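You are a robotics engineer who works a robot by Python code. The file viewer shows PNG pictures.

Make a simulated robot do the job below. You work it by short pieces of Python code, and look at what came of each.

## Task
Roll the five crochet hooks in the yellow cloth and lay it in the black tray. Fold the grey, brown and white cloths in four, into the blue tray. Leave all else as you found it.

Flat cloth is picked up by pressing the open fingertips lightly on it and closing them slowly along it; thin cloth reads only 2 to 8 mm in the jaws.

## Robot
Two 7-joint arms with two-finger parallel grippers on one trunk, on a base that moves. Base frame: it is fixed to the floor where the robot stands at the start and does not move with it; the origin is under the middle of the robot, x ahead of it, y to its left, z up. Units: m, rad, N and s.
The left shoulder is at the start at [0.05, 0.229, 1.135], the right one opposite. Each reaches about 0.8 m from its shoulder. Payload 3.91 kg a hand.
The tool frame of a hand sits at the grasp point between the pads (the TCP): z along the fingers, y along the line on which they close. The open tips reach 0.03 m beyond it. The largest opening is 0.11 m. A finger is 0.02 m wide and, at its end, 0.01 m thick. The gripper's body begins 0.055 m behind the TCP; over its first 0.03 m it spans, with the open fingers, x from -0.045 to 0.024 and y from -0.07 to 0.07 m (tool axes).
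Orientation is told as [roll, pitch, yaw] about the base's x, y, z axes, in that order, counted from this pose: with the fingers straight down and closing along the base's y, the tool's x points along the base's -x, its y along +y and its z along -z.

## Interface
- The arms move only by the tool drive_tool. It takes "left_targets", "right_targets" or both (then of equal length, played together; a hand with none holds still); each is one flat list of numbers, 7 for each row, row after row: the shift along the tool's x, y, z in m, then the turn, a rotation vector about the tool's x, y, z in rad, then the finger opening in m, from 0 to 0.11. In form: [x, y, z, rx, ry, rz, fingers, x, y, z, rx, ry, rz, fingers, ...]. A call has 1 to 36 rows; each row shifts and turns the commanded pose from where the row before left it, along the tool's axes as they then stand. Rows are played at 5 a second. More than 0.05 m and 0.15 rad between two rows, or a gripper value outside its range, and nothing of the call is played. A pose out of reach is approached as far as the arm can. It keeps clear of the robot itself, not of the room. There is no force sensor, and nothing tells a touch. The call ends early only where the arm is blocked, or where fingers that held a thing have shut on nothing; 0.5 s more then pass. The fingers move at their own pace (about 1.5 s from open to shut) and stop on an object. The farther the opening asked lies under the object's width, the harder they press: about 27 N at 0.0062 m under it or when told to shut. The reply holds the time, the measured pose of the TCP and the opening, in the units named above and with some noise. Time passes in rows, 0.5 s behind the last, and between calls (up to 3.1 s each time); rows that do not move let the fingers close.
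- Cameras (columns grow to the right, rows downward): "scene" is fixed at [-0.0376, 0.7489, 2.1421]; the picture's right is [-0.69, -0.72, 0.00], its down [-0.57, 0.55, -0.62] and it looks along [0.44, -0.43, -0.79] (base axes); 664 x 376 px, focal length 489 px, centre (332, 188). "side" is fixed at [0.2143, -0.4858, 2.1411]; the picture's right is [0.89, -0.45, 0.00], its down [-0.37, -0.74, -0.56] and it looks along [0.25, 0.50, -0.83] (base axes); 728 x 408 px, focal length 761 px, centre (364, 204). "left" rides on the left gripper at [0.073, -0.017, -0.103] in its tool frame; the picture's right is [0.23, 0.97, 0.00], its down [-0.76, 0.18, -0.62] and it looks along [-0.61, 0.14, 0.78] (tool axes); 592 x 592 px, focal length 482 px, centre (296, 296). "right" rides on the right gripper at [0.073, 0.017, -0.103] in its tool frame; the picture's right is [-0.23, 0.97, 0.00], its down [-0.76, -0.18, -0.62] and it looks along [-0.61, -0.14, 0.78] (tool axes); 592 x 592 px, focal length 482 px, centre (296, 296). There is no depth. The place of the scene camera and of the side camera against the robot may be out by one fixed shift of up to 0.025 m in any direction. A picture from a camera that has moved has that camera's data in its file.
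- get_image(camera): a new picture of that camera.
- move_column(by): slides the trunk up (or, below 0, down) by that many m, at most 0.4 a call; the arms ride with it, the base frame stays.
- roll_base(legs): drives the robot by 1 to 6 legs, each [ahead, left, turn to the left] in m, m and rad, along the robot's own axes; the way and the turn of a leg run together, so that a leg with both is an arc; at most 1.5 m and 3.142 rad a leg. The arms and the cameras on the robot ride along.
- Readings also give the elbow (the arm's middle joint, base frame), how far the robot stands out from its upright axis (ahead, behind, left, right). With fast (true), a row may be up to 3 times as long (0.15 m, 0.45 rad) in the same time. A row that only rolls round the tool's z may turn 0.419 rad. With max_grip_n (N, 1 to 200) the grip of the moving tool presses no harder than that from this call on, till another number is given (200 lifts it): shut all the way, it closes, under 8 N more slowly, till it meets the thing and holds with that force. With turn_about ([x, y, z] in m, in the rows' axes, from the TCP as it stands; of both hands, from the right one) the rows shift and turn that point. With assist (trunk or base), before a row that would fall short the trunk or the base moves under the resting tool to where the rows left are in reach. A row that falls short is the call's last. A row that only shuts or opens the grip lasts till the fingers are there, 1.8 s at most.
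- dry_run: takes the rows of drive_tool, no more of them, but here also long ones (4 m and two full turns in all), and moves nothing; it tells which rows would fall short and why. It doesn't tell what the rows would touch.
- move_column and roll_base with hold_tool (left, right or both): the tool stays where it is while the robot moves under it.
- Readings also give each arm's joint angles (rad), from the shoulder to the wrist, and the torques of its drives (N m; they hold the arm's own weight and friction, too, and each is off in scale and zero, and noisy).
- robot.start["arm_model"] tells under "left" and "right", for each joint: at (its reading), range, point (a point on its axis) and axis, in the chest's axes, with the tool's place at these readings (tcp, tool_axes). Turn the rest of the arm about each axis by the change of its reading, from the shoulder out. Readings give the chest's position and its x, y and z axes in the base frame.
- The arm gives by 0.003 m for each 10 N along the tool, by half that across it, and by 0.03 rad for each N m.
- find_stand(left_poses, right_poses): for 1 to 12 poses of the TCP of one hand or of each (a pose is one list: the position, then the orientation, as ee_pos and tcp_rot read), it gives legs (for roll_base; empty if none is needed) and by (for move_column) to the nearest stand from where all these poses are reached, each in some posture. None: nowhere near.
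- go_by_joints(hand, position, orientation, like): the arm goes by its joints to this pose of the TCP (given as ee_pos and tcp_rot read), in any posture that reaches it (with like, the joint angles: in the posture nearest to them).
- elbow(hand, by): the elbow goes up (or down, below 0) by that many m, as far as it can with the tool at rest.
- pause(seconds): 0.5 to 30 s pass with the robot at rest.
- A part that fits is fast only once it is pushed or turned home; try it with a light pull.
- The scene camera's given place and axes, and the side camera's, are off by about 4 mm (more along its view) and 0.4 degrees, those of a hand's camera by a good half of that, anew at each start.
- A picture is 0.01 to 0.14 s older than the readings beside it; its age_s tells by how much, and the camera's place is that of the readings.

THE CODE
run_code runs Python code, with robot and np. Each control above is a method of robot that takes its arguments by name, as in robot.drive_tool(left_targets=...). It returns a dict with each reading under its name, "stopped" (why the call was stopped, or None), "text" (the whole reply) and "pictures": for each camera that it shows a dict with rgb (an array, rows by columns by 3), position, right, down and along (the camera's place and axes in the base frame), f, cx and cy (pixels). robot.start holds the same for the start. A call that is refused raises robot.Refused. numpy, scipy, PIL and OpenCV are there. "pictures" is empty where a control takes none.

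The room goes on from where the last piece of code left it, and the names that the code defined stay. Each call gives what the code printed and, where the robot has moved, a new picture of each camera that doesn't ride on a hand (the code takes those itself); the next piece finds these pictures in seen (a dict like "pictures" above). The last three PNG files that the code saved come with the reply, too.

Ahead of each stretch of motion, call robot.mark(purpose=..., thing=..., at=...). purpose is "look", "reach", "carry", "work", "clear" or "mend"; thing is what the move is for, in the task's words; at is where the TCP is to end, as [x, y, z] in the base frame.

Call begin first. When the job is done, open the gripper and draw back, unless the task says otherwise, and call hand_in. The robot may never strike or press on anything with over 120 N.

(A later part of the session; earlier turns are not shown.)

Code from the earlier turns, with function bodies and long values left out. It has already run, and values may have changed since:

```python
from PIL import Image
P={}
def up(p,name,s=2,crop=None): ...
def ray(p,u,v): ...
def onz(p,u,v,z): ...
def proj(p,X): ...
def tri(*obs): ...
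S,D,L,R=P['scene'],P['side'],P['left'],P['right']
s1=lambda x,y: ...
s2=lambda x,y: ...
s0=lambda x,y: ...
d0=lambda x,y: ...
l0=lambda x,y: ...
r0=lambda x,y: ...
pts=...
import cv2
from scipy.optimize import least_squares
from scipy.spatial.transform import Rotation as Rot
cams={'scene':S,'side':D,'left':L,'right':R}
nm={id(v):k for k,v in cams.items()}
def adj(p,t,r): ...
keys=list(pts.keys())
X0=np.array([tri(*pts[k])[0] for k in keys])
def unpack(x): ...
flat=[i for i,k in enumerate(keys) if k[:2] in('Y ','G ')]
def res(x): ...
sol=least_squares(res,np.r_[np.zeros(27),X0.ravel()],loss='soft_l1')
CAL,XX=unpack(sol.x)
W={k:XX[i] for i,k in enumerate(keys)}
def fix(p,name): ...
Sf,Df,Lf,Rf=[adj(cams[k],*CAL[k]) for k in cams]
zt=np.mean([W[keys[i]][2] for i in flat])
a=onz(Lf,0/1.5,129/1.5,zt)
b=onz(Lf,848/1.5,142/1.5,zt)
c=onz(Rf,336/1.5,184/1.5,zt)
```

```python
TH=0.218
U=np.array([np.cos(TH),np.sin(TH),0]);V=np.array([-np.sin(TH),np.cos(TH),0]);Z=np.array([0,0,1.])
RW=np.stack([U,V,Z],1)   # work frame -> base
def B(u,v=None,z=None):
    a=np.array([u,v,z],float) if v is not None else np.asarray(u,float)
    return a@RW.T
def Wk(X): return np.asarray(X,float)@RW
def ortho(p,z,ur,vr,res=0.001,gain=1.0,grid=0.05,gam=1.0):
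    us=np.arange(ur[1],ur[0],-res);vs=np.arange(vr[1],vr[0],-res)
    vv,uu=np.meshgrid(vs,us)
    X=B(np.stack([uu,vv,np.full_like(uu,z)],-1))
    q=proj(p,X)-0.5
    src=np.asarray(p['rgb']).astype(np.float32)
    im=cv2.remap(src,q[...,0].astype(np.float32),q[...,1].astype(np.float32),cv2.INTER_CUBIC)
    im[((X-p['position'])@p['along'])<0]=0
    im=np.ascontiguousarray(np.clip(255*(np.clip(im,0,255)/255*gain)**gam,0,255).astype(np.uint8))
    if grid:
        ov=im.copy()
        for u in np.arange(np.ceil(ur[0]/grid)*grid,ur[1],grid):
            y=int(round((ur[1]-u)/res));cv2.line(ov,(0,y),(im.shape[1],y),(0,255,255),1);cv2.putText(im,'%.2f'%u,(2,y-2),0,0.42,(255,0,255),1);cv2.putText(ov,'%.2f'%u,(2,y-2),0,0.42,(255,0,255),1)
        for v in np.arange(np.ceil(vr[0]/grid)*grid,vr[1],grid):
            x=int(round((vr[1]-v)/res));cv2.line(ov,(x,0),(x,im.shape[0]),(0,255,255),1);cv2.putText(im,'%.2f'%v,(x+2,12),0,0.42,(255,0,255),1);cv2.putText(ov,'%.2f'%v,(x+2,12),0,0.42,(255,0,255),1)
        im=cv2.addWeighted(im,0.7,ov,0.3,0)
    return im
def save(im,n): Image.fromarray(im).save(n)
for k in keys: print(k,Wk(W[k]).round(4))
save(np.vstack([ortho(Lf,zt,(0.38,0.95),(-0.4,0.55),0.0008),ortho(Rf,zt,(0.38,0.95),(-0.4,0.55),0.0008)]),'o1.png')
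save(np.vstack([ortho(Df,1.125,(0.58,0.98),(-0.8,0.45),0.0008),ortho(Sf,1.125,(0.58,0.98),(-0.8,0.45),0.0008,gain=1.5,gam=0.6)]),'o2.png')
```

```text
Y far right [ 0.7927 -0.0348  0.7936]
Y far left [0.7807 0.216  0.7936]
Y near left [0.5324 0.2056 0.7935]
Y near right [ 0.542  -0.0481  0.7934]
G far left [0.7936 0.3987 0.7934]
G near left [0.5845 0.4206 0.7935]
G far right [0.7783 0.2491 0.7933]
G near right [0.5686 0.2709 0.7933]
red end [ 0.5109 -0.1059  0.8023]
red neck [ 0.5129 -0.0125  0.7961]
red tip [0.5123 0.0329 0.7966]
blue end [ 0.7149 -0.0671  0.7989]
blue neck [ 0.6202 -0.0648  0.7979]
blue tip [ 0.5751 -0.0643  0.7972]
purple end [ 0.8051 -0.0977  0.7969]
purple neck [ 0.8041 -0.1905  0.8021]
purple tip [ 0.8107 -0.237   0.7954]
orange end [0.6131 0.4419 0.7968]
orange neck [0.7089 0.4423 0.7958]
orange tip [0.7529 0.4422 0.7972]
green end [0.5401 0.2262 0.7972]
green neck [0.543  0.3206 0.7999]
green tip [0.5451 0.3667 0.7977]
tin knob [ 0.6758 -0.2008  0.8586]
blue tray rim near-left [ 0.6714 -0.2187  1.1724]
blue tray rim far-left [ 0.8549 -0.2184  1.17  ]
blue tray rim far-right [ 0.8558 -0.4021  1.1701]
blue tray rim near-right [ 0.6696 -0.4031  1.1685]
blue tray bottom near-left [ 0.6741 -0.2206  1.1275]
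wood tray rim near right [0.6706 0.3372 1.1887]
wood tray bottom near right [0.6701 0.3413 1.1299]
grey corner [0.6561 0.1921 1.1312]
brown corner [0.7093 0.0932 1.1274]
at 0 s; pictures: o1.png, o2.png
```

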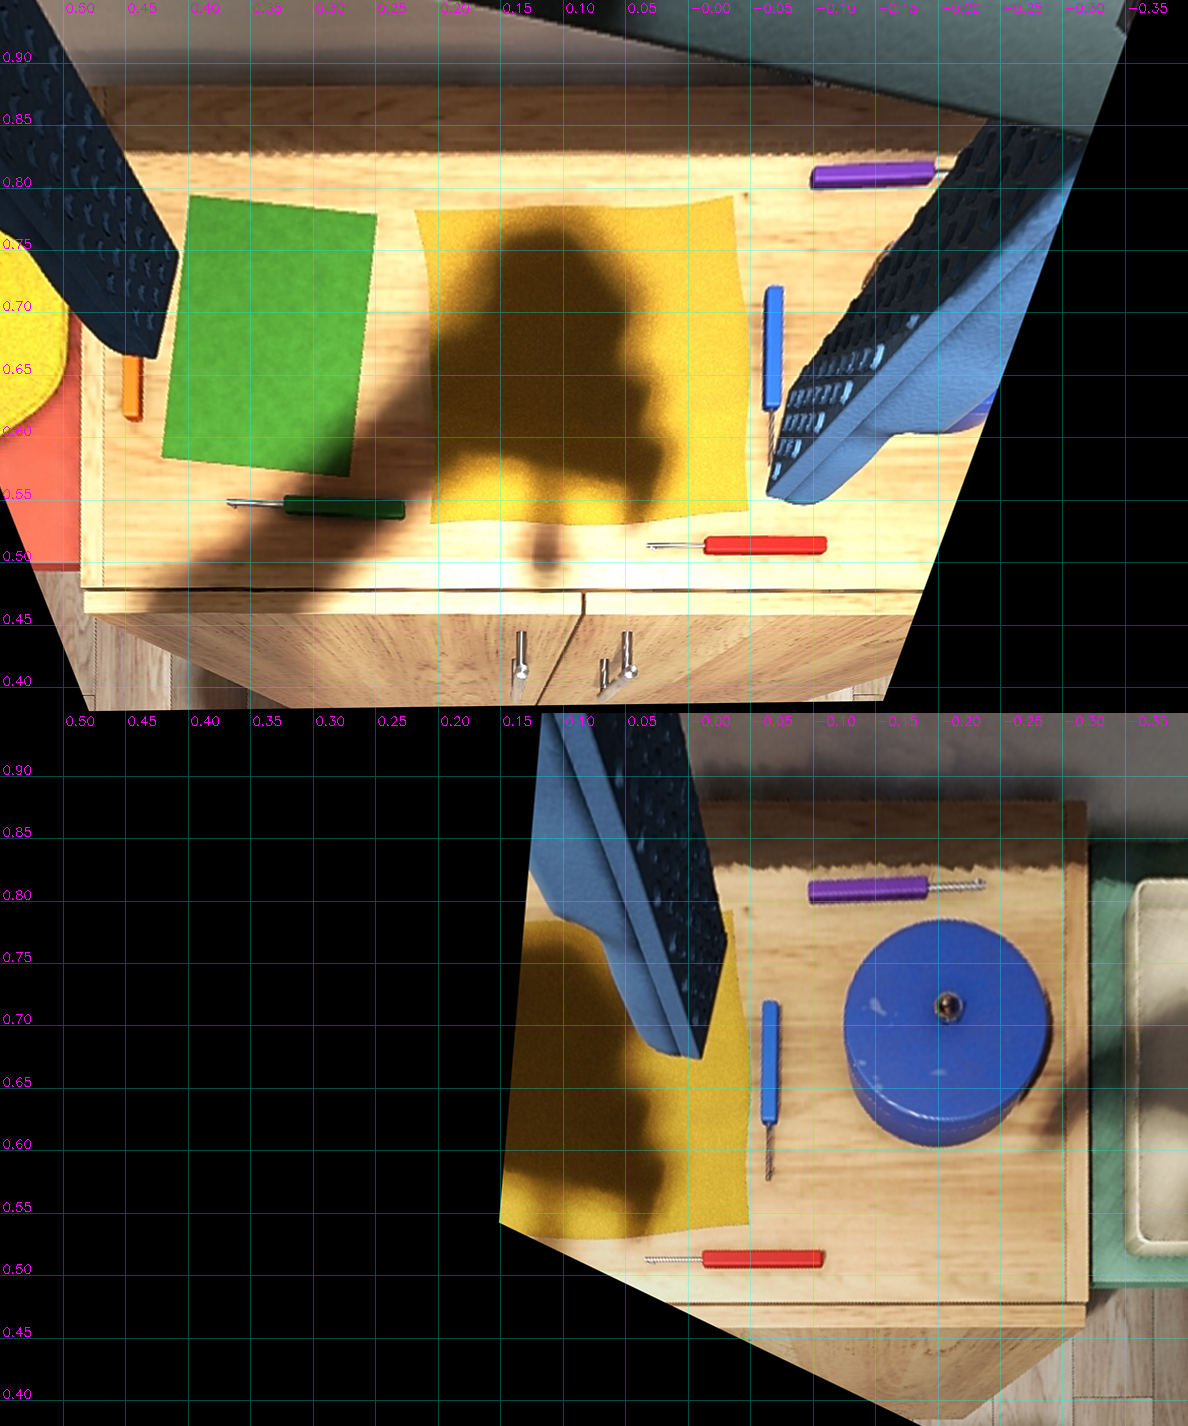

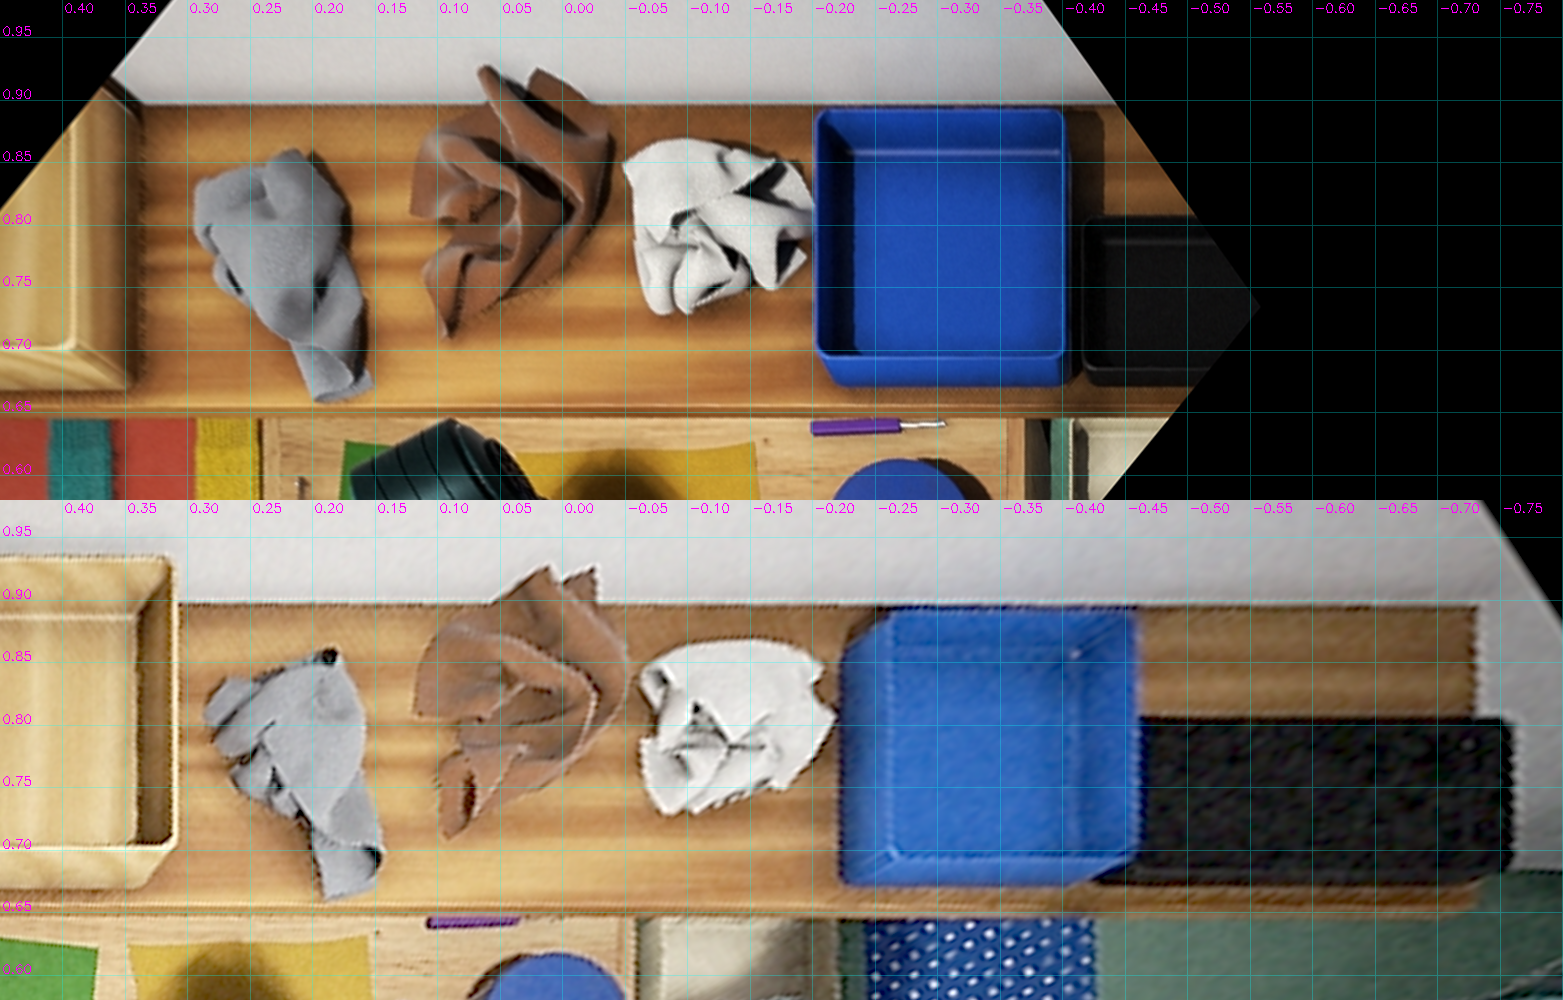

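```python
AM=robot.start['arm_model']
def fk(h,q,chest=(np.array([0,0,1.1348]),np.eye(3))):
    m=AM[h];Rm=np.eye(3);t=np.zeros(3);Ps=[];Ax=[]
    for i in range(7):
        p=np.array(m['point'][i]);a=np.array(m['axis'][i]);a=a/np.linalg.norm(a)
        Ps.append(Rm@p+t);Ax.append(Rm@a)
        th=q[i]-m['at'][i];K=np.array([[0,-a[2],a[1]],[a[2],0,-a[0]],[-a[1],a[0],0]])
        Ri=np.eye(3)+np.sin(th)*K+(1-np.cos(th))*K@K
        t=t+Rm@(p-Ri@p);Rm=Rm@Ri
    c,C=chest
    T=Rm@np.array(m['tool_axes']).T
    return c+C@(Rm@np.array(m['tcp'])+t),C@T,c+np.array(Ps)@C.T,np.array(Ax)@C.T
R0=np.diag([-1.,1,-1])
def rpy2R(r): return Rot.from_euler('xyz',r).as_matrix()@R0
def R2rpy(M): return Rot.from_matrix(M@R0.T).as_euler('xyz')
def chest_at(u,v,head,z): return (B(u,v,z),Rot.from_euler('z',TH+head).as_matrix())
def ik(h,p,Rt,q0,chest,it=80,qref=None,kn=0.0):
    q=np.array(q0,float);rg=np.array(AM[h]['range'])
    for _ in range(it):
        x,T,Ps,Ax=fk(h,q,chest)
        e=np.r_[p-x,0.3*Rot.from_matrix(Rt@T.T).as_rotvec()]
        if np.linalg.norm(e)<2e-4 and kn==0: break
        J=np.vstack([np.cross(Ax,x-Ps).T,0.3*Ax.T])
        Jp=J.T@np.linalg.inv(J@J.T+1e-4*np.eye(6))
        dq=Jp@e
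        if kn: 
            mid=rg.mean(1);hw=(rg[:,1]-rg[:,0])/2
            g=-((q-mid)/hw)**5
            if qref is not None: g=g+0.1*(qref-q)
            dq+=kn*(np.eye(7)-Jp@J)@g
        dq*=min(1,0.3/np.abs(dq).max())
        q=np.clip(q+dq,rg[:,0]+0.02,rg[:,1]-0.02)
    x,T,Ps,Ax=fk(h,q,chest)
    return q,np.linalg.norm(np.r_[p-x,0.3*Rot.from_matrix(Rt@T.T).as_rotvec()]),Ps
for h in('left','right'):
    x,T,Ps,Ax=fk(h,robot.start[h+'_joint angles']);print(x,R2rpy(T),Ps[3])
    x,T,Ps,Ax=fk(h,np.zeros(7));print('zero',x.round(3),T.round(2),Ps.round(3),Ax.round(2))
r=robot.dry_run(left_targets=[-0.1,0,0.35,0,0,0,0.05]);print(r)
print(robot.find_stand(right_poses=[list(B(0.805,-0.144,0.823))+[0,0,TH+np.pi/2]]))
for nm_,px in dict(wheel=(1020,920),wheel2=(1060,870),base=(1160,890),base2=(1090,930)).items():
    print(nm_,[onz(Sf,px[0]/2.5,px[1]/2.5,z).round(3) for z in(0.0,0.1,0.2,0.3)])
b=dict(S);b['rgb']=(255*(S['rgb']/255.)**0.5).astype(np.uint8)
up(b,'a.png',4,(370,130,664,376))
b=dict(D);b['rgb']=(255*(D['rgb']/255.)**0.6).astype(np.uint8)
up(b,'b.png',4,(0,200,330,408))
```

```text
[0.34255235 0.24223157 1.2911085 ] [-3.85748774e-03  2.80829966e-03 -8.64724685e-05] [0.11397835 0.40914659 1.37964527]
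zero [0.05  0.229 0.335] [[-1. -0.  0.]
 [-0.  1. -0.]
 [-0. -0. -1.]] [[0.05  0.165 1.135]
 [0.05  0.229 1.135]
 [0.05  0.229 1.042]
 [0.07  0.229 0.825]
 [0.05  0.229 0.729]
 [0.05  0.229 0.525]
 [0.05  0.229 0.47 ]] [[ 0. -1.  0.]
 [ 1.  0.  0.]
 [-0.  0.  1.]
 [ 0. -1.  0.]
 [-0.  0.  1.]
 [ 0. -1.  0.]
 [-0.  0.  1.]]
[ 0.41116435 -0.07606455  1.35902209] [ 0.00251802 -0.00141435 -0.00653432] [ 0.2028919  -0.23898541  1.40500512]
zero [ 0.05  -0.229  0.335] [[-1.  0.  0.]
 [ 0.  1.  0.]
 [-0.  0. -1.]] [[ 0.05  -0.165  1.135]
 [ 0.05  -0.229  1.135]
 [ 0.05  -0.229  1.042]
 [ 0.07  -0.229  0.825]
 [ 0.05  -0.229  0.729]
 [ 0.05  -0.229  0.525]
 [ 0.05  -0.229  0.47 ]] [[ 0. -1.  0.]
 [-1.  0.  0.]
 [ 0. -0. -1.]
 [ 0. -1.  0.]
 [ 0. -0. -1.]
 [ 0. -1.  0.]
 [ 0.  0. -1.]]
{'stopped': None, 'text': 'every row is in reach', 'every row is in reach': '', 'pictures': {}}
{'stopped': None, 'text': 'legs: [[0.15, -0.075, 0.0], [0.0, 0.0, 1.047]]\nby: 0.0', 'legs': [[0.15, -0.075, 0.0], [0.0, 0.0, 1.047]], 'by': 0.0, 'pictures': {}}
wheel [array([0.246, 0.047, 0.   ]), array([0.233, 0.08 , 0.1  ]), array([0.22 , 0.113, 0.2  ]), array([0.208, 0.146, 0.3  ])]
wheel2 [array([ 0.254, -0.071,  0.   ]), array([ 0.241, -0.032,  0.1  ]), array([0.228, 0.007, 0.2  ]), array([0.215, 0.045, 0.3  ])]
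base [array([ 0.11 , -0.169,  0.   ]), array([ 0.103, -0.126,  0.1  ]), array([ 0.097, -0.083,  0.2  ]), array([ 0.091, -0.04 ,  0.3  ])]
base2 [array([ 0.151, -0.027,  0.   ]), array([0.143, 0.01 , 0.1  ]), array([0.135, 0.046, 0.2  ]), array([0.127, 0.083, 0.3  ])]
at 0 s; pictures: scene, side, a.png, b.png
```

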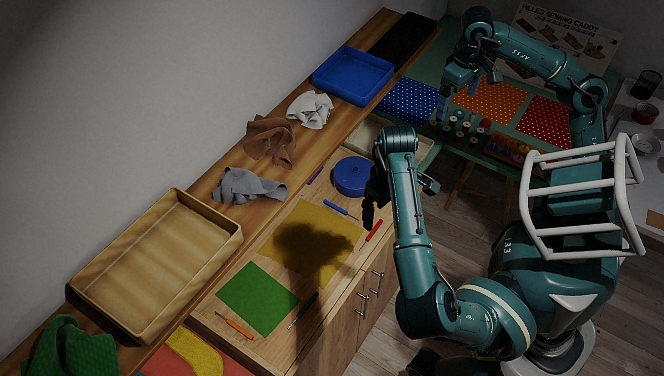

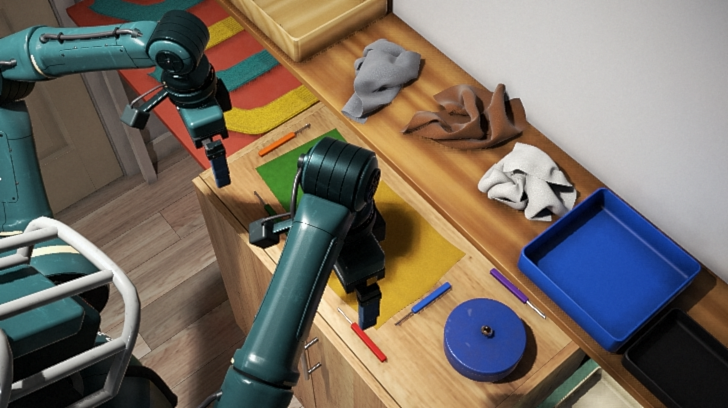

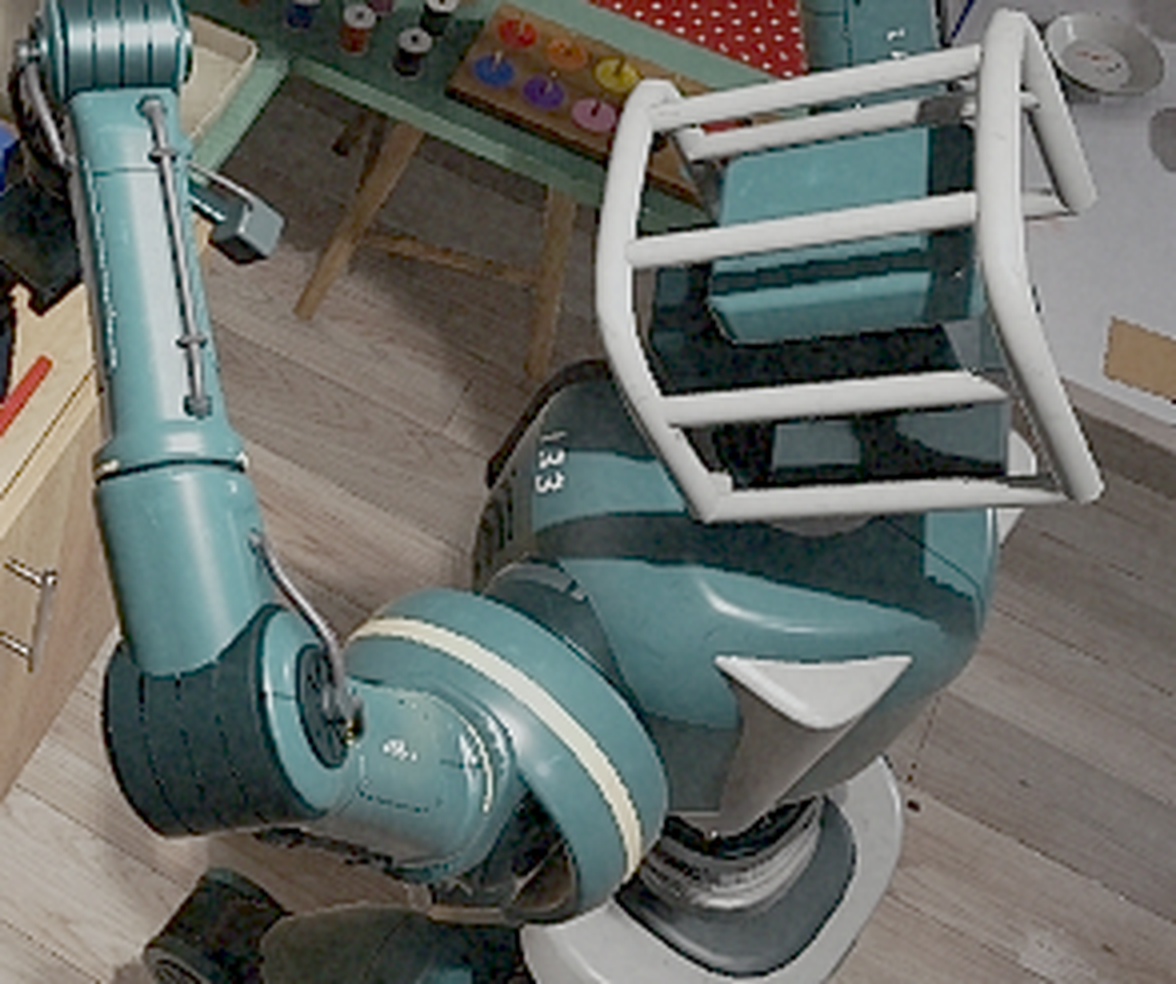

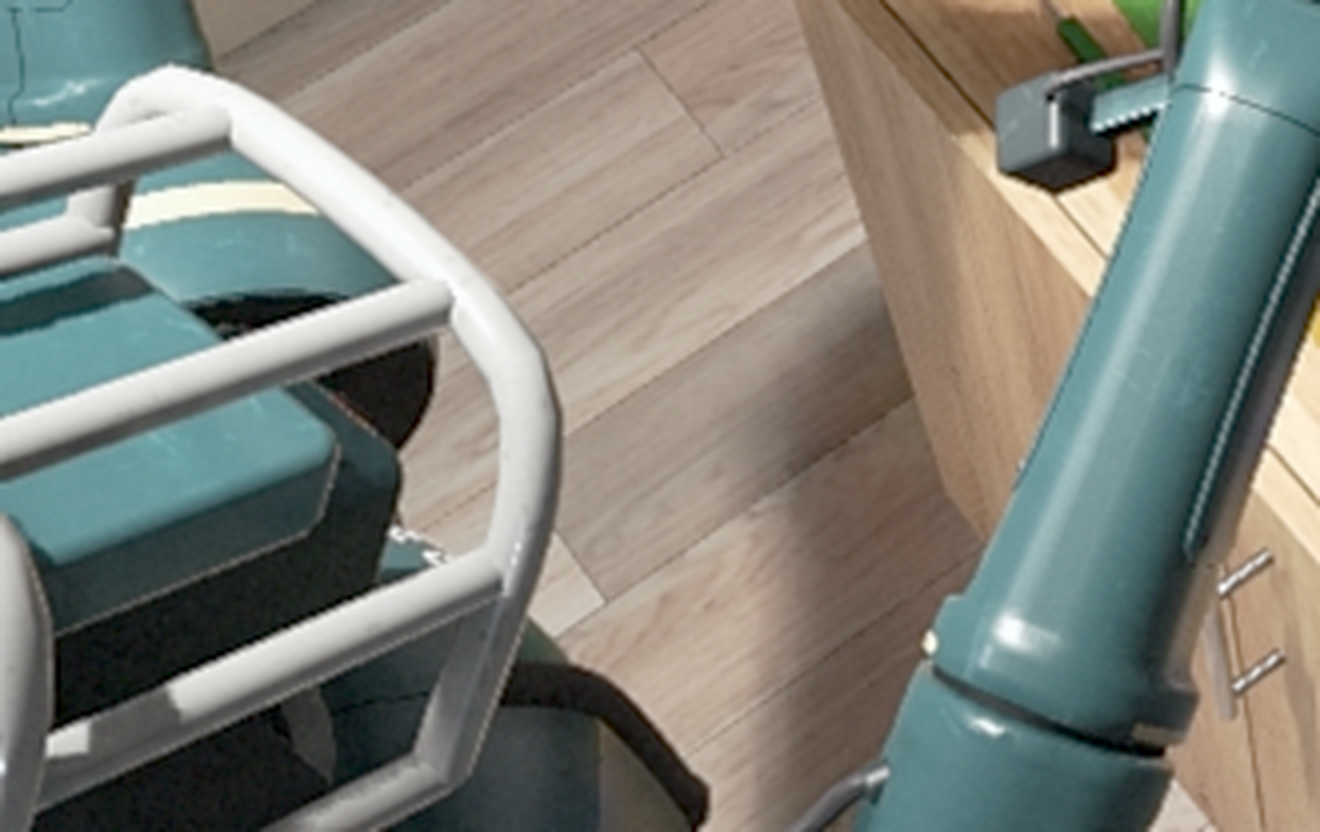

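```python
ZT=0.7925
def ori(psi=0,lean=0,side=0):
    """work-frame tool orientation. psi: yaw deg; lean: about closing axis (+ = wrist toward camera side); side: about tool x (+ = wrist toward tool -y..)"""
    return Rot.from_euler('z',psi,degrees=True).as_matrix()@Rot.from_euler('y',-lean,degrees=True).as_matrix()@Rot.from_euler('x',side,degrees=True).as_matrix()@R0
def oriw(psi=0,fu=0,fv=0):
    """yaw psi, then fingers tipped toward +u by fu deg and toward +v by fv deg"""
    return Rot.from_rotvec(np.radians([fv,-fu,0])).as_matrix()@Rot.from_euler('z',psi,degrees=True).as_matrix()@R0
def tcp_from_tip(tip,O): return np.asarray(tip,float)-0.03*O[:,2]
BOX={'shelf':((0.655,-0.75,1.103),(0.9,1.2,1.126)),'wall':((0.897,-2,0),(1.2,2,3)),'cab':((0.46,-0.32,0),(0.88,0.485,ZT)),
 'tin':((0.60,-0.276,ZT),(0.752,-0.124,0.84)),'knob':((0.665,-0.211,ZT),(0.687,-0.19,0.868)),'blue':((0.665,-0.407,1.125),(0.86,-0.213,1.172)),'wood':((0.665,0.335,1.125),(0.89,0.7,1.19)),'black':((0.666,-0.72,1.125),(0.79,-0.42,1.152))}
def dbox(p,b):
    lo,hi=np.array(b[0]),np.array(b[1]);d=np.maximum(lo-p,p-hi)
    return np.linalg.norm(np.maximum(d,0),axis=-1)+np.minimum(d.max(-1),0)
def hand_pts(h,p,O,w=0.11):
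    s=-1 if h=='left' else 1
    loc=[];rad=[]
    for x in(-0.045,-0.01,0.024):
        for y in(-0.07,-0.035,0,0.035,0.07):
            for z in(-0.055,-0.085,-0.11): loc.append([x,y,z]);rad.append(0.0)
    for z,r in((-0.13,0.04),(-0.16,0.042),(-0.19,0.05)): loc.append([0,0,z]);rad.append(r)
    loc.append([0.078,0.018*s,-0.11]);rad.append(0.027)
    return p+np.array(loc)@O.T,np.array(rad)
def clear(h,p,O,Ps=None):
    X,r=hand_pts(h,p,O)
    if Ps is not None:
        Pw=Wk(Ps);t=np.linspace(0,1,10)[:,None]
        X=np.vstack([X,Pw[3]+t*(Pw[5]-Pw[3]),Pw[1]+t*(Pw[3]-Pw[1])]);r=np.r_[r,np.linspace(0.055,0.04,10),np.full(10,0.055)]
    d={k:float((dbox(X,b)-r).min()) for k,b in BOX.items()}
    k=min(d,key=d.get);return k,round(d[k],3)
ch=chest_at(0.115,0.07,0,1.085)
qn={'left':np.array([1.2,0.6,0.9,1.2,-1.0,-1.2,0]),'right':np.array([1.2,0.6,-0.9,1.2,1.0,-1.2,0])}
tests=[('left','green',(0.542,0.275,ZT),ori(-90)),('left','orange',(0.66,0.442,ZT),ori(0,10)),('left','place',(0.6,0.08,ZT),ori(-90)),
('left','farcorner',(0.77,0.19,ZT),ori(0,30)),('left','grey',(0.75,0.24,1.14),ori(0,25)),('left','nearedge',(0.48,0.19,ZT),ori(0,0)),
('right','red',(0.512,-0.06,ZT),ori(90)),('right','blue',(0.67,-0.066,ZT),ori(0,10)),('right','purple',(0.805,-0.144,ZT),ori(115,-20,6)),('right','purple',(0.805,-0.144,ZT),ori(115,-20,-6)),('right','place',(0.6,0.08,ZT),ori(90)),
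('right','farcorner',(0.77,-0.02,ZT),ori(0,30)),('right','white',(0.79,-0.12,1.14),ori(0,30)),('right','bluetray',(0.76,-0.31,1.14),ori(0,25)),('right','black',(0.73,-0.57,1.135),oriw(90,25))]
for h,n,tip,O in tests:
    p=tcp_from_tip(tip,O)
    best=[]
    for s5 in(1,-1):
        q0=qn[h].copy()
        if s5<0: q0[4]=-np.sign(q0[4])*(np.pi-abs(q0[4]));q0[5]*=-1
        q,e,Ps=ik(h,B(p),RW@O,q0,ch,it=100)
        print(h,n,q.round(2),round(e,4),'elbow',Wk(Ps[3]).round(3),'wrist',Wk(Ps[5]).round(3),clear(h,p,O,Ps))
print(Wk(onz(Df,140,359,0)),Wk(onz(Df,160,362,0)))
```

```text
left green [ 0.53 -0.38  0.34  1.93 -0.8  -1.99 -2.17] 0.1279 elbow [0.329 0.19  0.845] wrist [0.539 0.312 1.022] ('cab', 0.073)
left green [ 0.53 -0.38  0.34  1.93  2.34  1.99  0.97] 0.1279 elbow [0.329 0.19  0.845] wrist [0.539 0.312 1.022] ('cab', 0.073)
left orange [ 0.95 -0.24  0.86  1.44 -0.72 -1.81 -0.8 ] 0.0 elbow [0.42  0.239 0.918] wrist [0.622 0.442 1.009] ('shelf', 0.05)
left orange [ 1.19 -0.37  1.25  1.44  2.09  1.59  2.17] 0.0 elbow [0.441 0.203 0.981] wrist [0.622 0.442 1.009] ('shelf', 0.05)
left place [ 0.65 -0.38 -0.24  1.4  -0.2  -1.99 -1.24] 0.0512 elbow [0.353 0.179 0.869] wrist [0.604 0.09  1.009] ('shelf', 0.056)
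left place [ 0.64 -0.38 -0.19  1.41  2.84  1.99  1.85] 0.0646 elbow [0.351 0.18  0.867] wrist [0.608 0.104 1.003] ('shelf', 0.056)
left farcorner [ 0.75 -0.38  0.17  1.26 -0.41 -1.44 -0.04] 0.0002 elbow [0.375 0.187 0.886] wrist [0.66  0.19  0.983] ('cab', 0.055)
left farcorner [ 0.76 -0.38  0.27  1.26  2.65  1.41  2.98] 0.0431 elbow [0.378 0.188 0.888] wrist [0.664 0.215 0.98 ] ('cab', 0.055)
left grey [ 1.64 -0.38  0.57  0.98 -0.74 -1.99 -0.22] 0.0059 elbow [0.455 0.194 1.123] wrist [0.657 0.244 1.339] ('wood', 0.03)
left grey [ 1.64 -0.38  0.57  0.98  2.4   1.99  2.92] 0.0059 elbow [0.455 0.194 1.123] wrist [0.657 0.244 1.339] ('wood', 0.03)
left nearedge [ 0.27 -0.38 -0.05  2.12 -0.81 -1.99 -0.39] 0.1721 elbow [0.26  0.183 0.813] wrist [0.482 0.221 1.013] ('cab', 0.085)
left nearedge [ 0.27 -0.38 -0.05  2.12  2.33  1.99  2.75] 0.1722 elbow [0.26  0.183 0.813] wrist [0.482 0.221 1.013] ('cab', 0.085)
right red [ 1.06  0.65 -1.21  1.98  1.21 -1.76 -0.35] 0.0 elbow [ 0.393 -0.332  0.964] wrist [ 0.512 -0.06   1.013] ('tin', 0.058)
right red [ 0.8   0.52 -0.89  1.98 -2.13  1.99  2.67] 0.0002 elbow [ 0.371 -0.301  0.901] wrist [ 0.512 -0.06   1.013] ('tin', 0.058)
right blue [ 1.05  0.43 -1.02  1.46  0.92 -1.68  0.81] 0.0002 elbow [ 0.421 -0.272  0.951] wrist [ 0.632 -0.066  1.009] ('tin', 0.032)
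right blue [ 1.27  0.51 -1.36  1.46 -1.98  1.49 -2.22] 0.0 elbow [ 0.434 -0.293  1.006] wrist [ 0.632 -0.066  1.009] ('tin', 0.032)
right purple [ 1.43 -0.12 -1.39  0.05  0.98 -1.44 -1.77] 0.0295 elbow [ 0.468 -0.103  1.044] wrist [ 0.763 -0.071  1.   ] ('wall', 0.022)
right purple [ 1.33 -0.   -0.96  0.35 -2.61  1.58  1.44] 0.0332 elbow [ 0.469 -0.142  1.022] wrist [ 0.76  -0.071  1.   ] ('wall', 0.022)
right purple [ 1.37  0.14 -1.37  0.54  0.97 -1.37 -1.58] 0.0 elbow [ 0.469 -0.183  1.027] wrist [ 0.752 -0.086  0.998] ('tin', 0.013)
right purple [ 1.25  0.08 -0.88  0.54 -2.63  1.47  1.46] 0.0001 elbow [ 0.464 -0.17   1.   ] wrist [ 0.752 -0.086  0.998] ('tin', 0.013)
right place [ 1.21  0.14 -1.29  1.35  1.17 -1.7  -0.44] 0.0001 elbow [ 0.457 -0.182  0.98 ] wrist [0.6   0.08  1.012] ('shelf', 0.056)
right place [ 0.91 -0.04 -0.82  1.35 -2.48  1.99  2.48] 0.0002 elbow [ 0.417 -0.133  0.905] wrist [0.6   0.08  1.013] ('shelf', 0.056)
right farcorner [ 1.08  0.25 -1.06  1.21  0.62 -1.35  0.8 ] 0.0 elbow [ 0.438 -0.22   0.95 ] wrist [ 0.66  -0.02   0.983] ('tin', 0.037)
right farcorner [ 1.34  0.33 -1.52  1.21 -2.21  1.16 -2.14] 0.0001 elbow [ 0.457 -0.239  1.017] wrist [ 0.66  -0.02   0.983] ('tin', 0.037)
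right white [ 1.76  0.27 -0.9   0.85  0.94 -1.75  0.42] 0.0001 elbow [ 0.46  -0.225  1.154] wrist [ 0.68 -0.12  1.33] ('blue', 0.037)
right white [ 1.87  0.33 -1.21  0.85 -1.92  1.64 -2.67] 0.0 elbow [ 0.449 -0.241  1.181] wrist [ 0.68  -0.12   1.331] ('blue', 0.037)
right bluetray [ 1.8   0.56 -0.88  0.74  1.02 -1.81  0.06] 0.0 elbow [ 0.426 -0.31   1.16 ] wrist [ 0.667 -0.31   1.339] ('blue', 0.035)
right bluetray [ 1.96  0.62 -1.35  0.74 -1.74  1.67 -2.98] 0.0147 elbow [ 0.407 -0.323  1.188] wrist [ 0.667 -0.31   1.339] ('blue', 0.035)
right black [ 1.94  0.78 -0.8   0.35  0.79 -1.73 -2.13] 0.0681 elbow [ 0.374 -0.368  1.18 ] wrist [ 0.584 -0.528  1.324] ('black', 0.045)
right black [ 2.06  0.67 -0.61  0.05 -2.64  1.62  0.89] 0.065 elbow [ 0.379 -0.342  1.217] wrist [ 0.587 -0.53   1.325] ('black', 0.045)
[0.18078494 0.60259405 0.        ] [0.22203178 0.55640953 0.        ]
at 0 s; pictures: none, as the robot has not moved
```

```python
from scipy.spatial.transform import Slerp
qn={h:np.array([1.2,0.6,-1.2,1.4,1.1,-1.5,0]) for h in('left','right')}
LAST=dict(robot.start); CMD={}; LOG=[]
def meas(h,r=None):
    r=r or LAST
    return Wk(r[h+'_ee_pos']),RW.T@rpy2R(r[h+'_tcp_rot'])
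def sync(*hs):
    for h in hs or('left','right'):
        p,O=meas(h);w=CMD[h][2] if h in CMD else 0.11
        CMD[h]=(p,O,w)
sync()
def chest_now(): return (np.array(LAST['chest position']),np.array(LAST['chest axes']).T)
def report(r,show=True):
    global LAST
    LAST=r;LOG.append({k:v for k,v in r.items() if k!='pictures'})
    if not show: return
    print('t',r['time'],'stopped:',r['stopped'],'| chest',Wk(r['chest position']).round(3))
    ex=[l for l in r['text'].split('\n') if not any(l.startswith(k) for k in('time','left_','right_','trunk travel','robot x','stands out','chest'))]
    if ex: print('  ',ex)
    for h in('left','right'):
        p,O=meas(h);c=CMD[h]
        q=np.array(r[h+'_joint angles']);Ps=fk(h,q,chest_now())[2]
        print(' ',h,'tip',(p+0.03*O[:,2]).round(4),'err mm',((p-c[0])*1e3).round(1),'rot',round(float(Rot.from_matrix(O@c[1].T).magnitude()),3),'w',r[h+'_width'],'elbow',Wk(r[h+'_elbow']).round(2),'q',q.round(2),clear(h,p,O,Ps))
def wp(tip,O,w=None,dt=None,v=None): return dict(p=tcp_from_tip(tip,O),O=O,w=w,dt=dt,v=v)
def samples(h,wps,v=0.18,om=0.62,smooth=0.4,delay=0,start=None):
    p,O,w=start or CMD[h];T=[0];Pp=[p];Oo=[O];Ww=[w]
    if delay: T.append(delay);Pp.append(p);Oo.append(O);Ww.append(w)
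    for k in wps:
        dt=k['dt'] or max(np.linalg.norm(k['p']-Pp[-1])/(k['v'] or v),Rot.from_matrix(k['O']@Oo[-1].T).magnitude()/om,0.1)
        T.append(T[-1]+dt);Pp.append(k['p']);Oo.append(k['O']);Ww.append(Ww[-1] if k['w'] is None else k['w'])
    T=np.array(T);n=int(np.ceil((T[-1]+smooth)/0.2-1e-6));T=T*(n*0.2-smooth)/T[-1]
    sl=Slerp(T,Rot.from_matrix(Oo));Pp=np.array(Pp);out=[]
    for i in range(1,n+1):
        ts=np.clip(i*0.2-np.linspace(0,smooth,9),0,T[-1])
        pp=np.array([np.interp(ts,T,Pp[:,j]).mean() for j in range(3)])
        out.append((pp,sl(ts).mean().as_matrix(),float(np.interp(min(i*0.2-smooth/2,T[-1]),T,Ww))))
    out[-1]=(Pp[-1],Oo[-1],Ww[-1])
    return out
def torows(start,seq):
    p,O,_=start;rows=[]
    for p2,O2,w in seq:
        rows.append(list(O.T@(p2-p))+list(Rot.from_matrix(O.T@O2).as_rotvec())+[float(np.clip(w,0,0.11))]);p,O=p2,O2
    return np.array(rows)
def pad(SQ):
    n=max(len(s) for s in SQ.values())
    return {h:list(s)+[s[-1]]*(n-len(s)) for h,s in SQ.items()},n
def check(SQ,verbose=True):
    SQ,n=pad(SQ);ok=True
    for h,s in SQ.items():
        rows=torows(CMD[h],s);q=np.array(LAST[h+'_joint angles']);worst=('',9,0);em=0
        for i,(p,O,w) in enumerate(s):
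            q,e,Ps=ik(h,B(p),RW@O,q,chest_now(),it=30);em=max(em,e);k,d=clear(h,p,O,Ps)
            if d<worst[1]: worst=(k,d,i)
        dr=robot.dry_run(**{h+'_targets':[float(x) for x in rows[:36].ravel()]})['text']
        if verbose: print(h,n,'rows; max step',np.linalg.norm(rows[:,:3],axis=1).max().round(3),np.linalg.norm(rows[:,3:6],axis=1).max().round(3),'ikerr',round(em,4),'clear',worst,'q',q.round(2),'|',dr)
        ok&=('every row is in reach' in dr)
    A={h:SQ.get(h,[CMD[h]]*n) for h in('left','right')};dm=(9,0)
    for i in range(n):
        X1,r1=hand_pts('left',*A['left'][i][:2]);X2,r2=hand_pts('right',*A['right'][i][:2])
        d=(np.linalg.norm(X1[:,None]-X2[None],axis=-1)-r1[:,None]-r2[None]).min()
        if d<dm[0]: dm=(round(float(d),3),i)
    if verbose: print('hands apart',dm)
    return ok
def play(SQ,show=True,**kw):
    SQ,n=pad(SQ)
    for a in range(0,n,36):
        args={h+'_targets':[float(x) for x in torows(CMD[h],s[a:a+36]).ravel()] for h,s in SQ.items()}
        r=robot.drive_tool(**args,**kw)
        for h,s in SQ.items(): CMD[h]=s[a:a+36][-1]
        report(r,show or bool(r['stopped']))
        if r['stopped']:
            print('STOPPED',r['text']);sync(*SQ.keys());return r
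    return r
def tipof(h): p,O,_=CMD[h];return p+0.03*O[:,2]
def mark(purpose,thing,tcp): robot.mark(purpose=purpose,thing=thing,at=[round(float(x),3) for x in B(tcp)])
def shot(c):
    p=robot.get_image(camera=c)['pictures'][c];return fix(p,c)
ch0=chest_now()
GO={}
for h,p,psi in(('right',(0.397,-0.13,1.0),90),('left',(0.427,0.205,1.0),-90)):
    q,e,Ps=ik(h,np.array(p),ori(psi),qn[h],ch0);GO[h]=(p,psi,q);print(h,q.round(2),e,Ps[3].round(3))
    q0=np.array(LAST[h+'_joint angles'])
    print(np.array([fk(h,q0+t*(q-q0))[0] for t in np.linspace(0,1,9)]).round(2).T)
for n_,px in dict(leg1=(445,209),leg2=(505,224)).items(): print(n_,Wk(onz(Sf,*px,0)).round(3))
print('green table corner',Wk(tri((Sf,370+287/4,130+72/4),(Rf,145/1.5,296/1.5))[0]))
print('low table corner',Wk(onz(Rf,340/1.5,200/1.5,0.72)))
```

```text
right [ 1.36  0.63 -1.14  1.99  1.54 -1.92 -0.26] 9.87856250389684e-06 [ 0.306 -0.398  1.089]
[[ 0.41  0.44  0.45  0.49  0.55  0.6   0.58  0.5   0.4 ]
 [-0.08  0.03  0.1   0.13  0.1   0.06  0.01 -0.05 -0.13]
 [ 1.36  1.32  1.33  1.35  1.34  1.26  1.15  1.05  1.  ]]
left [ 1.36  0.82 -1.13  1.92  1.53 -1.89 -0.51] 8.137120140758578e-07 [0.271 0.444 1.097]
[[0.34 0.33 0.32 0.32 0.33 0.36 0.39 0.41 0.43]
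 [0.24 0.34 0.42 0.45 0.45 0.41 0.35 0.28 0.21]
 [1.29 1.28 1.23 1.17 1.1  1.05 1.02 1.   1.  ]]
leg1 [ 0.484 -0.864  0.   ]
leg2 [ 0.18 -0.95  0.  ]
green table corner [ 0.51996655 -0.62484589  0.6779    ]
low table corner [ 0.51137457 -0.34385831  0.72      ]
at 0 s; pictures: none, as the robot has not moved
```

```python
for h,thing in(('left','green crochet hook'),('right','red crochet hook')):
    p,psi,q=GO[h]
    robot.mark(purpose='reach',thing=thing,at=[float(x) for x in p])
    try:
        r=robot.go_by_joints(hand=h,position=[float(x) for x in p],orientation=[0,0,float(np.radians(psi))],like=[float(x) for x in q])
        LAST=r;sync();report(r)
    except robot.Refused as e:
        print('refused',e);break
```

```text
t 4.2 stopped: None | chest [ 0.    -0.     1.134]
  left tip [0.4611 0.1078 0.9698] err mm [0. 0. 0.] rot 0.0 w 0.1101 elbow [0.36 0.37 1.1 ] q [ 1.36  0.82 -1.13  1.92  1.54 -1.89 -0.51] ('shelf', 0.12)
  right tip [ 0.3852 -0.1635  1.3291] err mm [0. 0. 0.] rot 0.0 w 0.1101 elbow [ 0.15 -0.28  1.41] q [ 2.66  0.09 -2.15  0.87 -0.49  2.01 -2.44] ('blue', 0.341)
t 9.7 stopped: None | chest [ 0.    -0.     1.136]
  left tip [0.4611 0.1079 0.97  ] err mm [0. 0. 0.] rot 0.0 w 0.1101 elbow [0.36 0.38 1.1 ] q [ 1.36  0.83 -1.13  1.92  1.53 -1.89 -0.51] ('shelf', 0.12)
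  right tip [ 0.3594 -0.2127  0.9695] err mm [0. 0. 0.] rot 0.0 w 0.1101 elbow [ 0.21 -0.46  1.1 ] q [ 1.4   0.65 -1.2   2.    1.56 -1.87 -0.26] ('shelf', 0.218)
at 10 s; pictures: scene, side
```

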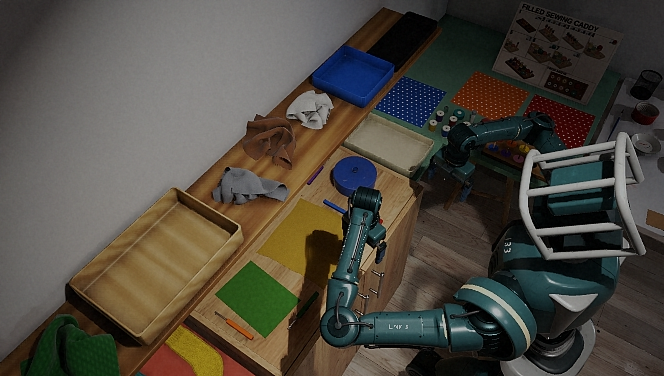

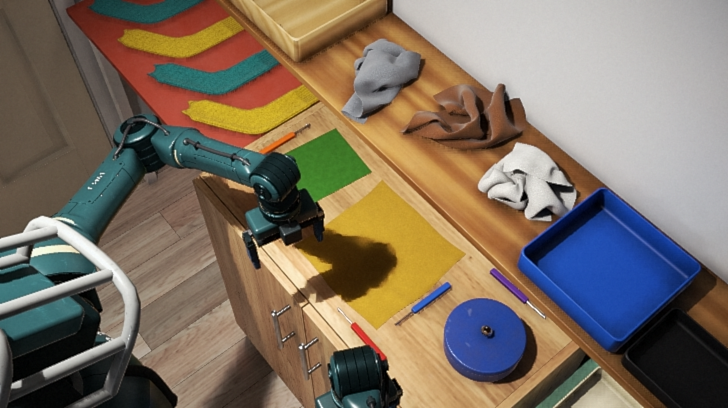

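```python
L1=shot('left');R1=shot('right')
def gam(p,g): q=dict(p);q['rgb']=(255*(p['rgb']/255.)**g).astype(np.uint8);return q
save(np.hstack([gam(L1,0.8)['rgb'],gam(R1,0.8)['rgb']]),'a.png')
save(np.hstack([ortho(R1,0.1,(-0.1,0.6),(-0.5,0.5),0.0015,gam=0.6,grid=0.1),ortho(L1,0.1,(-0.1,0.6),(-0.5,0.5),0.0015,gam=0.6,grid=0.1)]),'b.png')
```

```text
at 10 s; pictures: a.png, b.png
```

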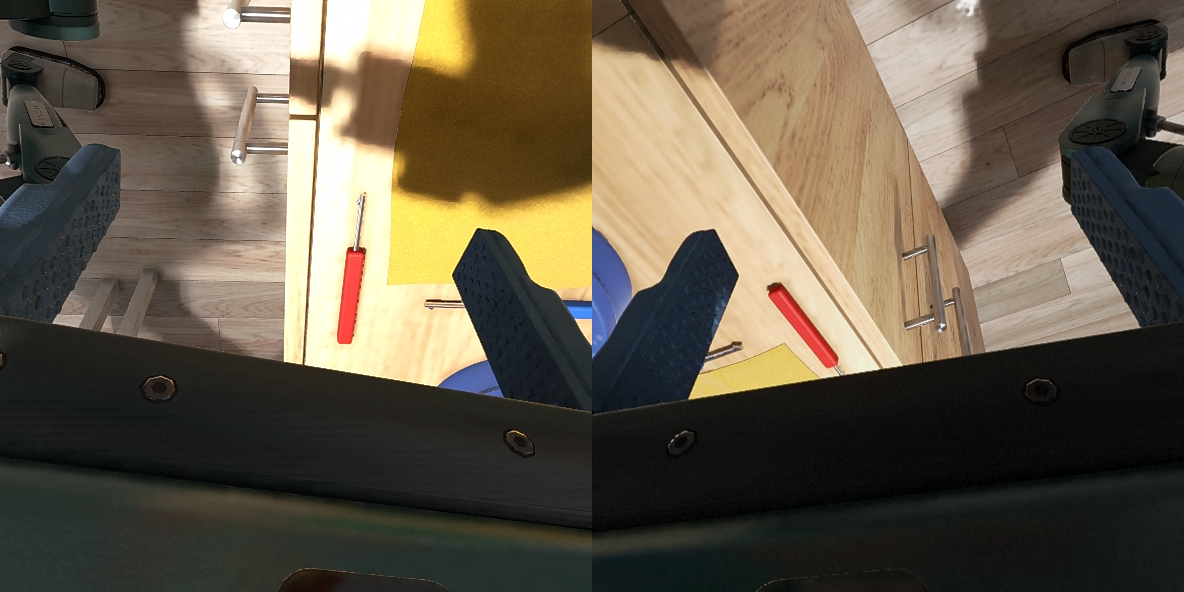

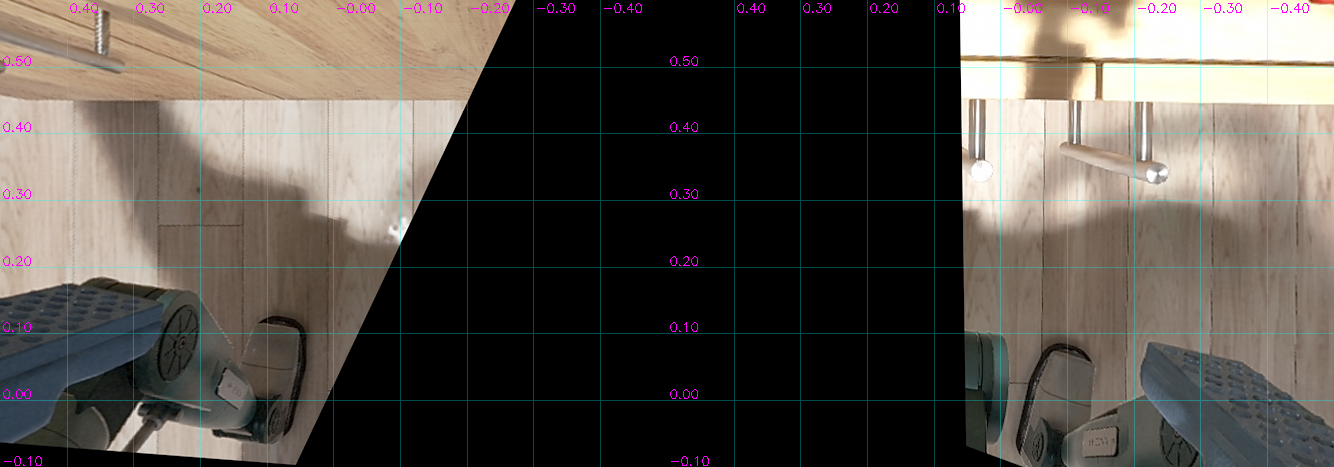

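```python
mark('reach','red and green crochet hooks',(0.512,-0.06,1.0))
r=robot.roll_base(legs=[[0.1067,0.0821,0.218]]);LAST=r;sync();report(r)
print(r['robot x, y, heading'],r['chest axes'],r['stands out'])
L1=shot('left');R1=shot('right');S1=shot('scene');D1=shot('side')
print(S1['position'],D1['position'])
save(np.hstack([L1['rgb'],R1['rgb']]),'a.png')
save(np.hstack([ortho(L1,ZT+0.008,(0.44,0.70),(0.1,0.42),0.0005,grid=0.02),ortho(R1,ZT+0.008,(0.44,0.70),(-0.2,0.12),0.0005,grid=0.02)]),'b.png')
```

```text
t 11.4 stopped: None | chest [0.115 0.069 1.136]
  left tip [0.5425 0.2735 0.9699] err mm [0. 0. 0.] rot 0.0 w 0.1101 elbow [0.39 0.51 1.1 ] q [ 1.36  0.83 -1.13  1.92  1.53 -1.89 -0.51] ('shelf', 0.042)
  right tip [ 0.5118 -0.0616  0.9696] err mm [0. 0. 0.] rot 0.0 w 0.1101 elbow [ 0.42 -0.33  1.1 ] q [ 1.41  0.65 -1.2   2.    1.56 -1.87 -0.26] ('shelf', 0.073)
[0.0926, 0.0911, 0.213] [[0.9769, 0.2137, -0.0003], [-0.2137, 0.9769, -0.0003], [0.0002, 0.0004, 1.0]] [0.5, 0.3, 0.52, 0.47]
[-0.02457225  0.75753346  2.14374969] [ 0.22788801 -0.47783882  2.14318823]
at 11 s; pictures: scene, side, a.png, b.png
```

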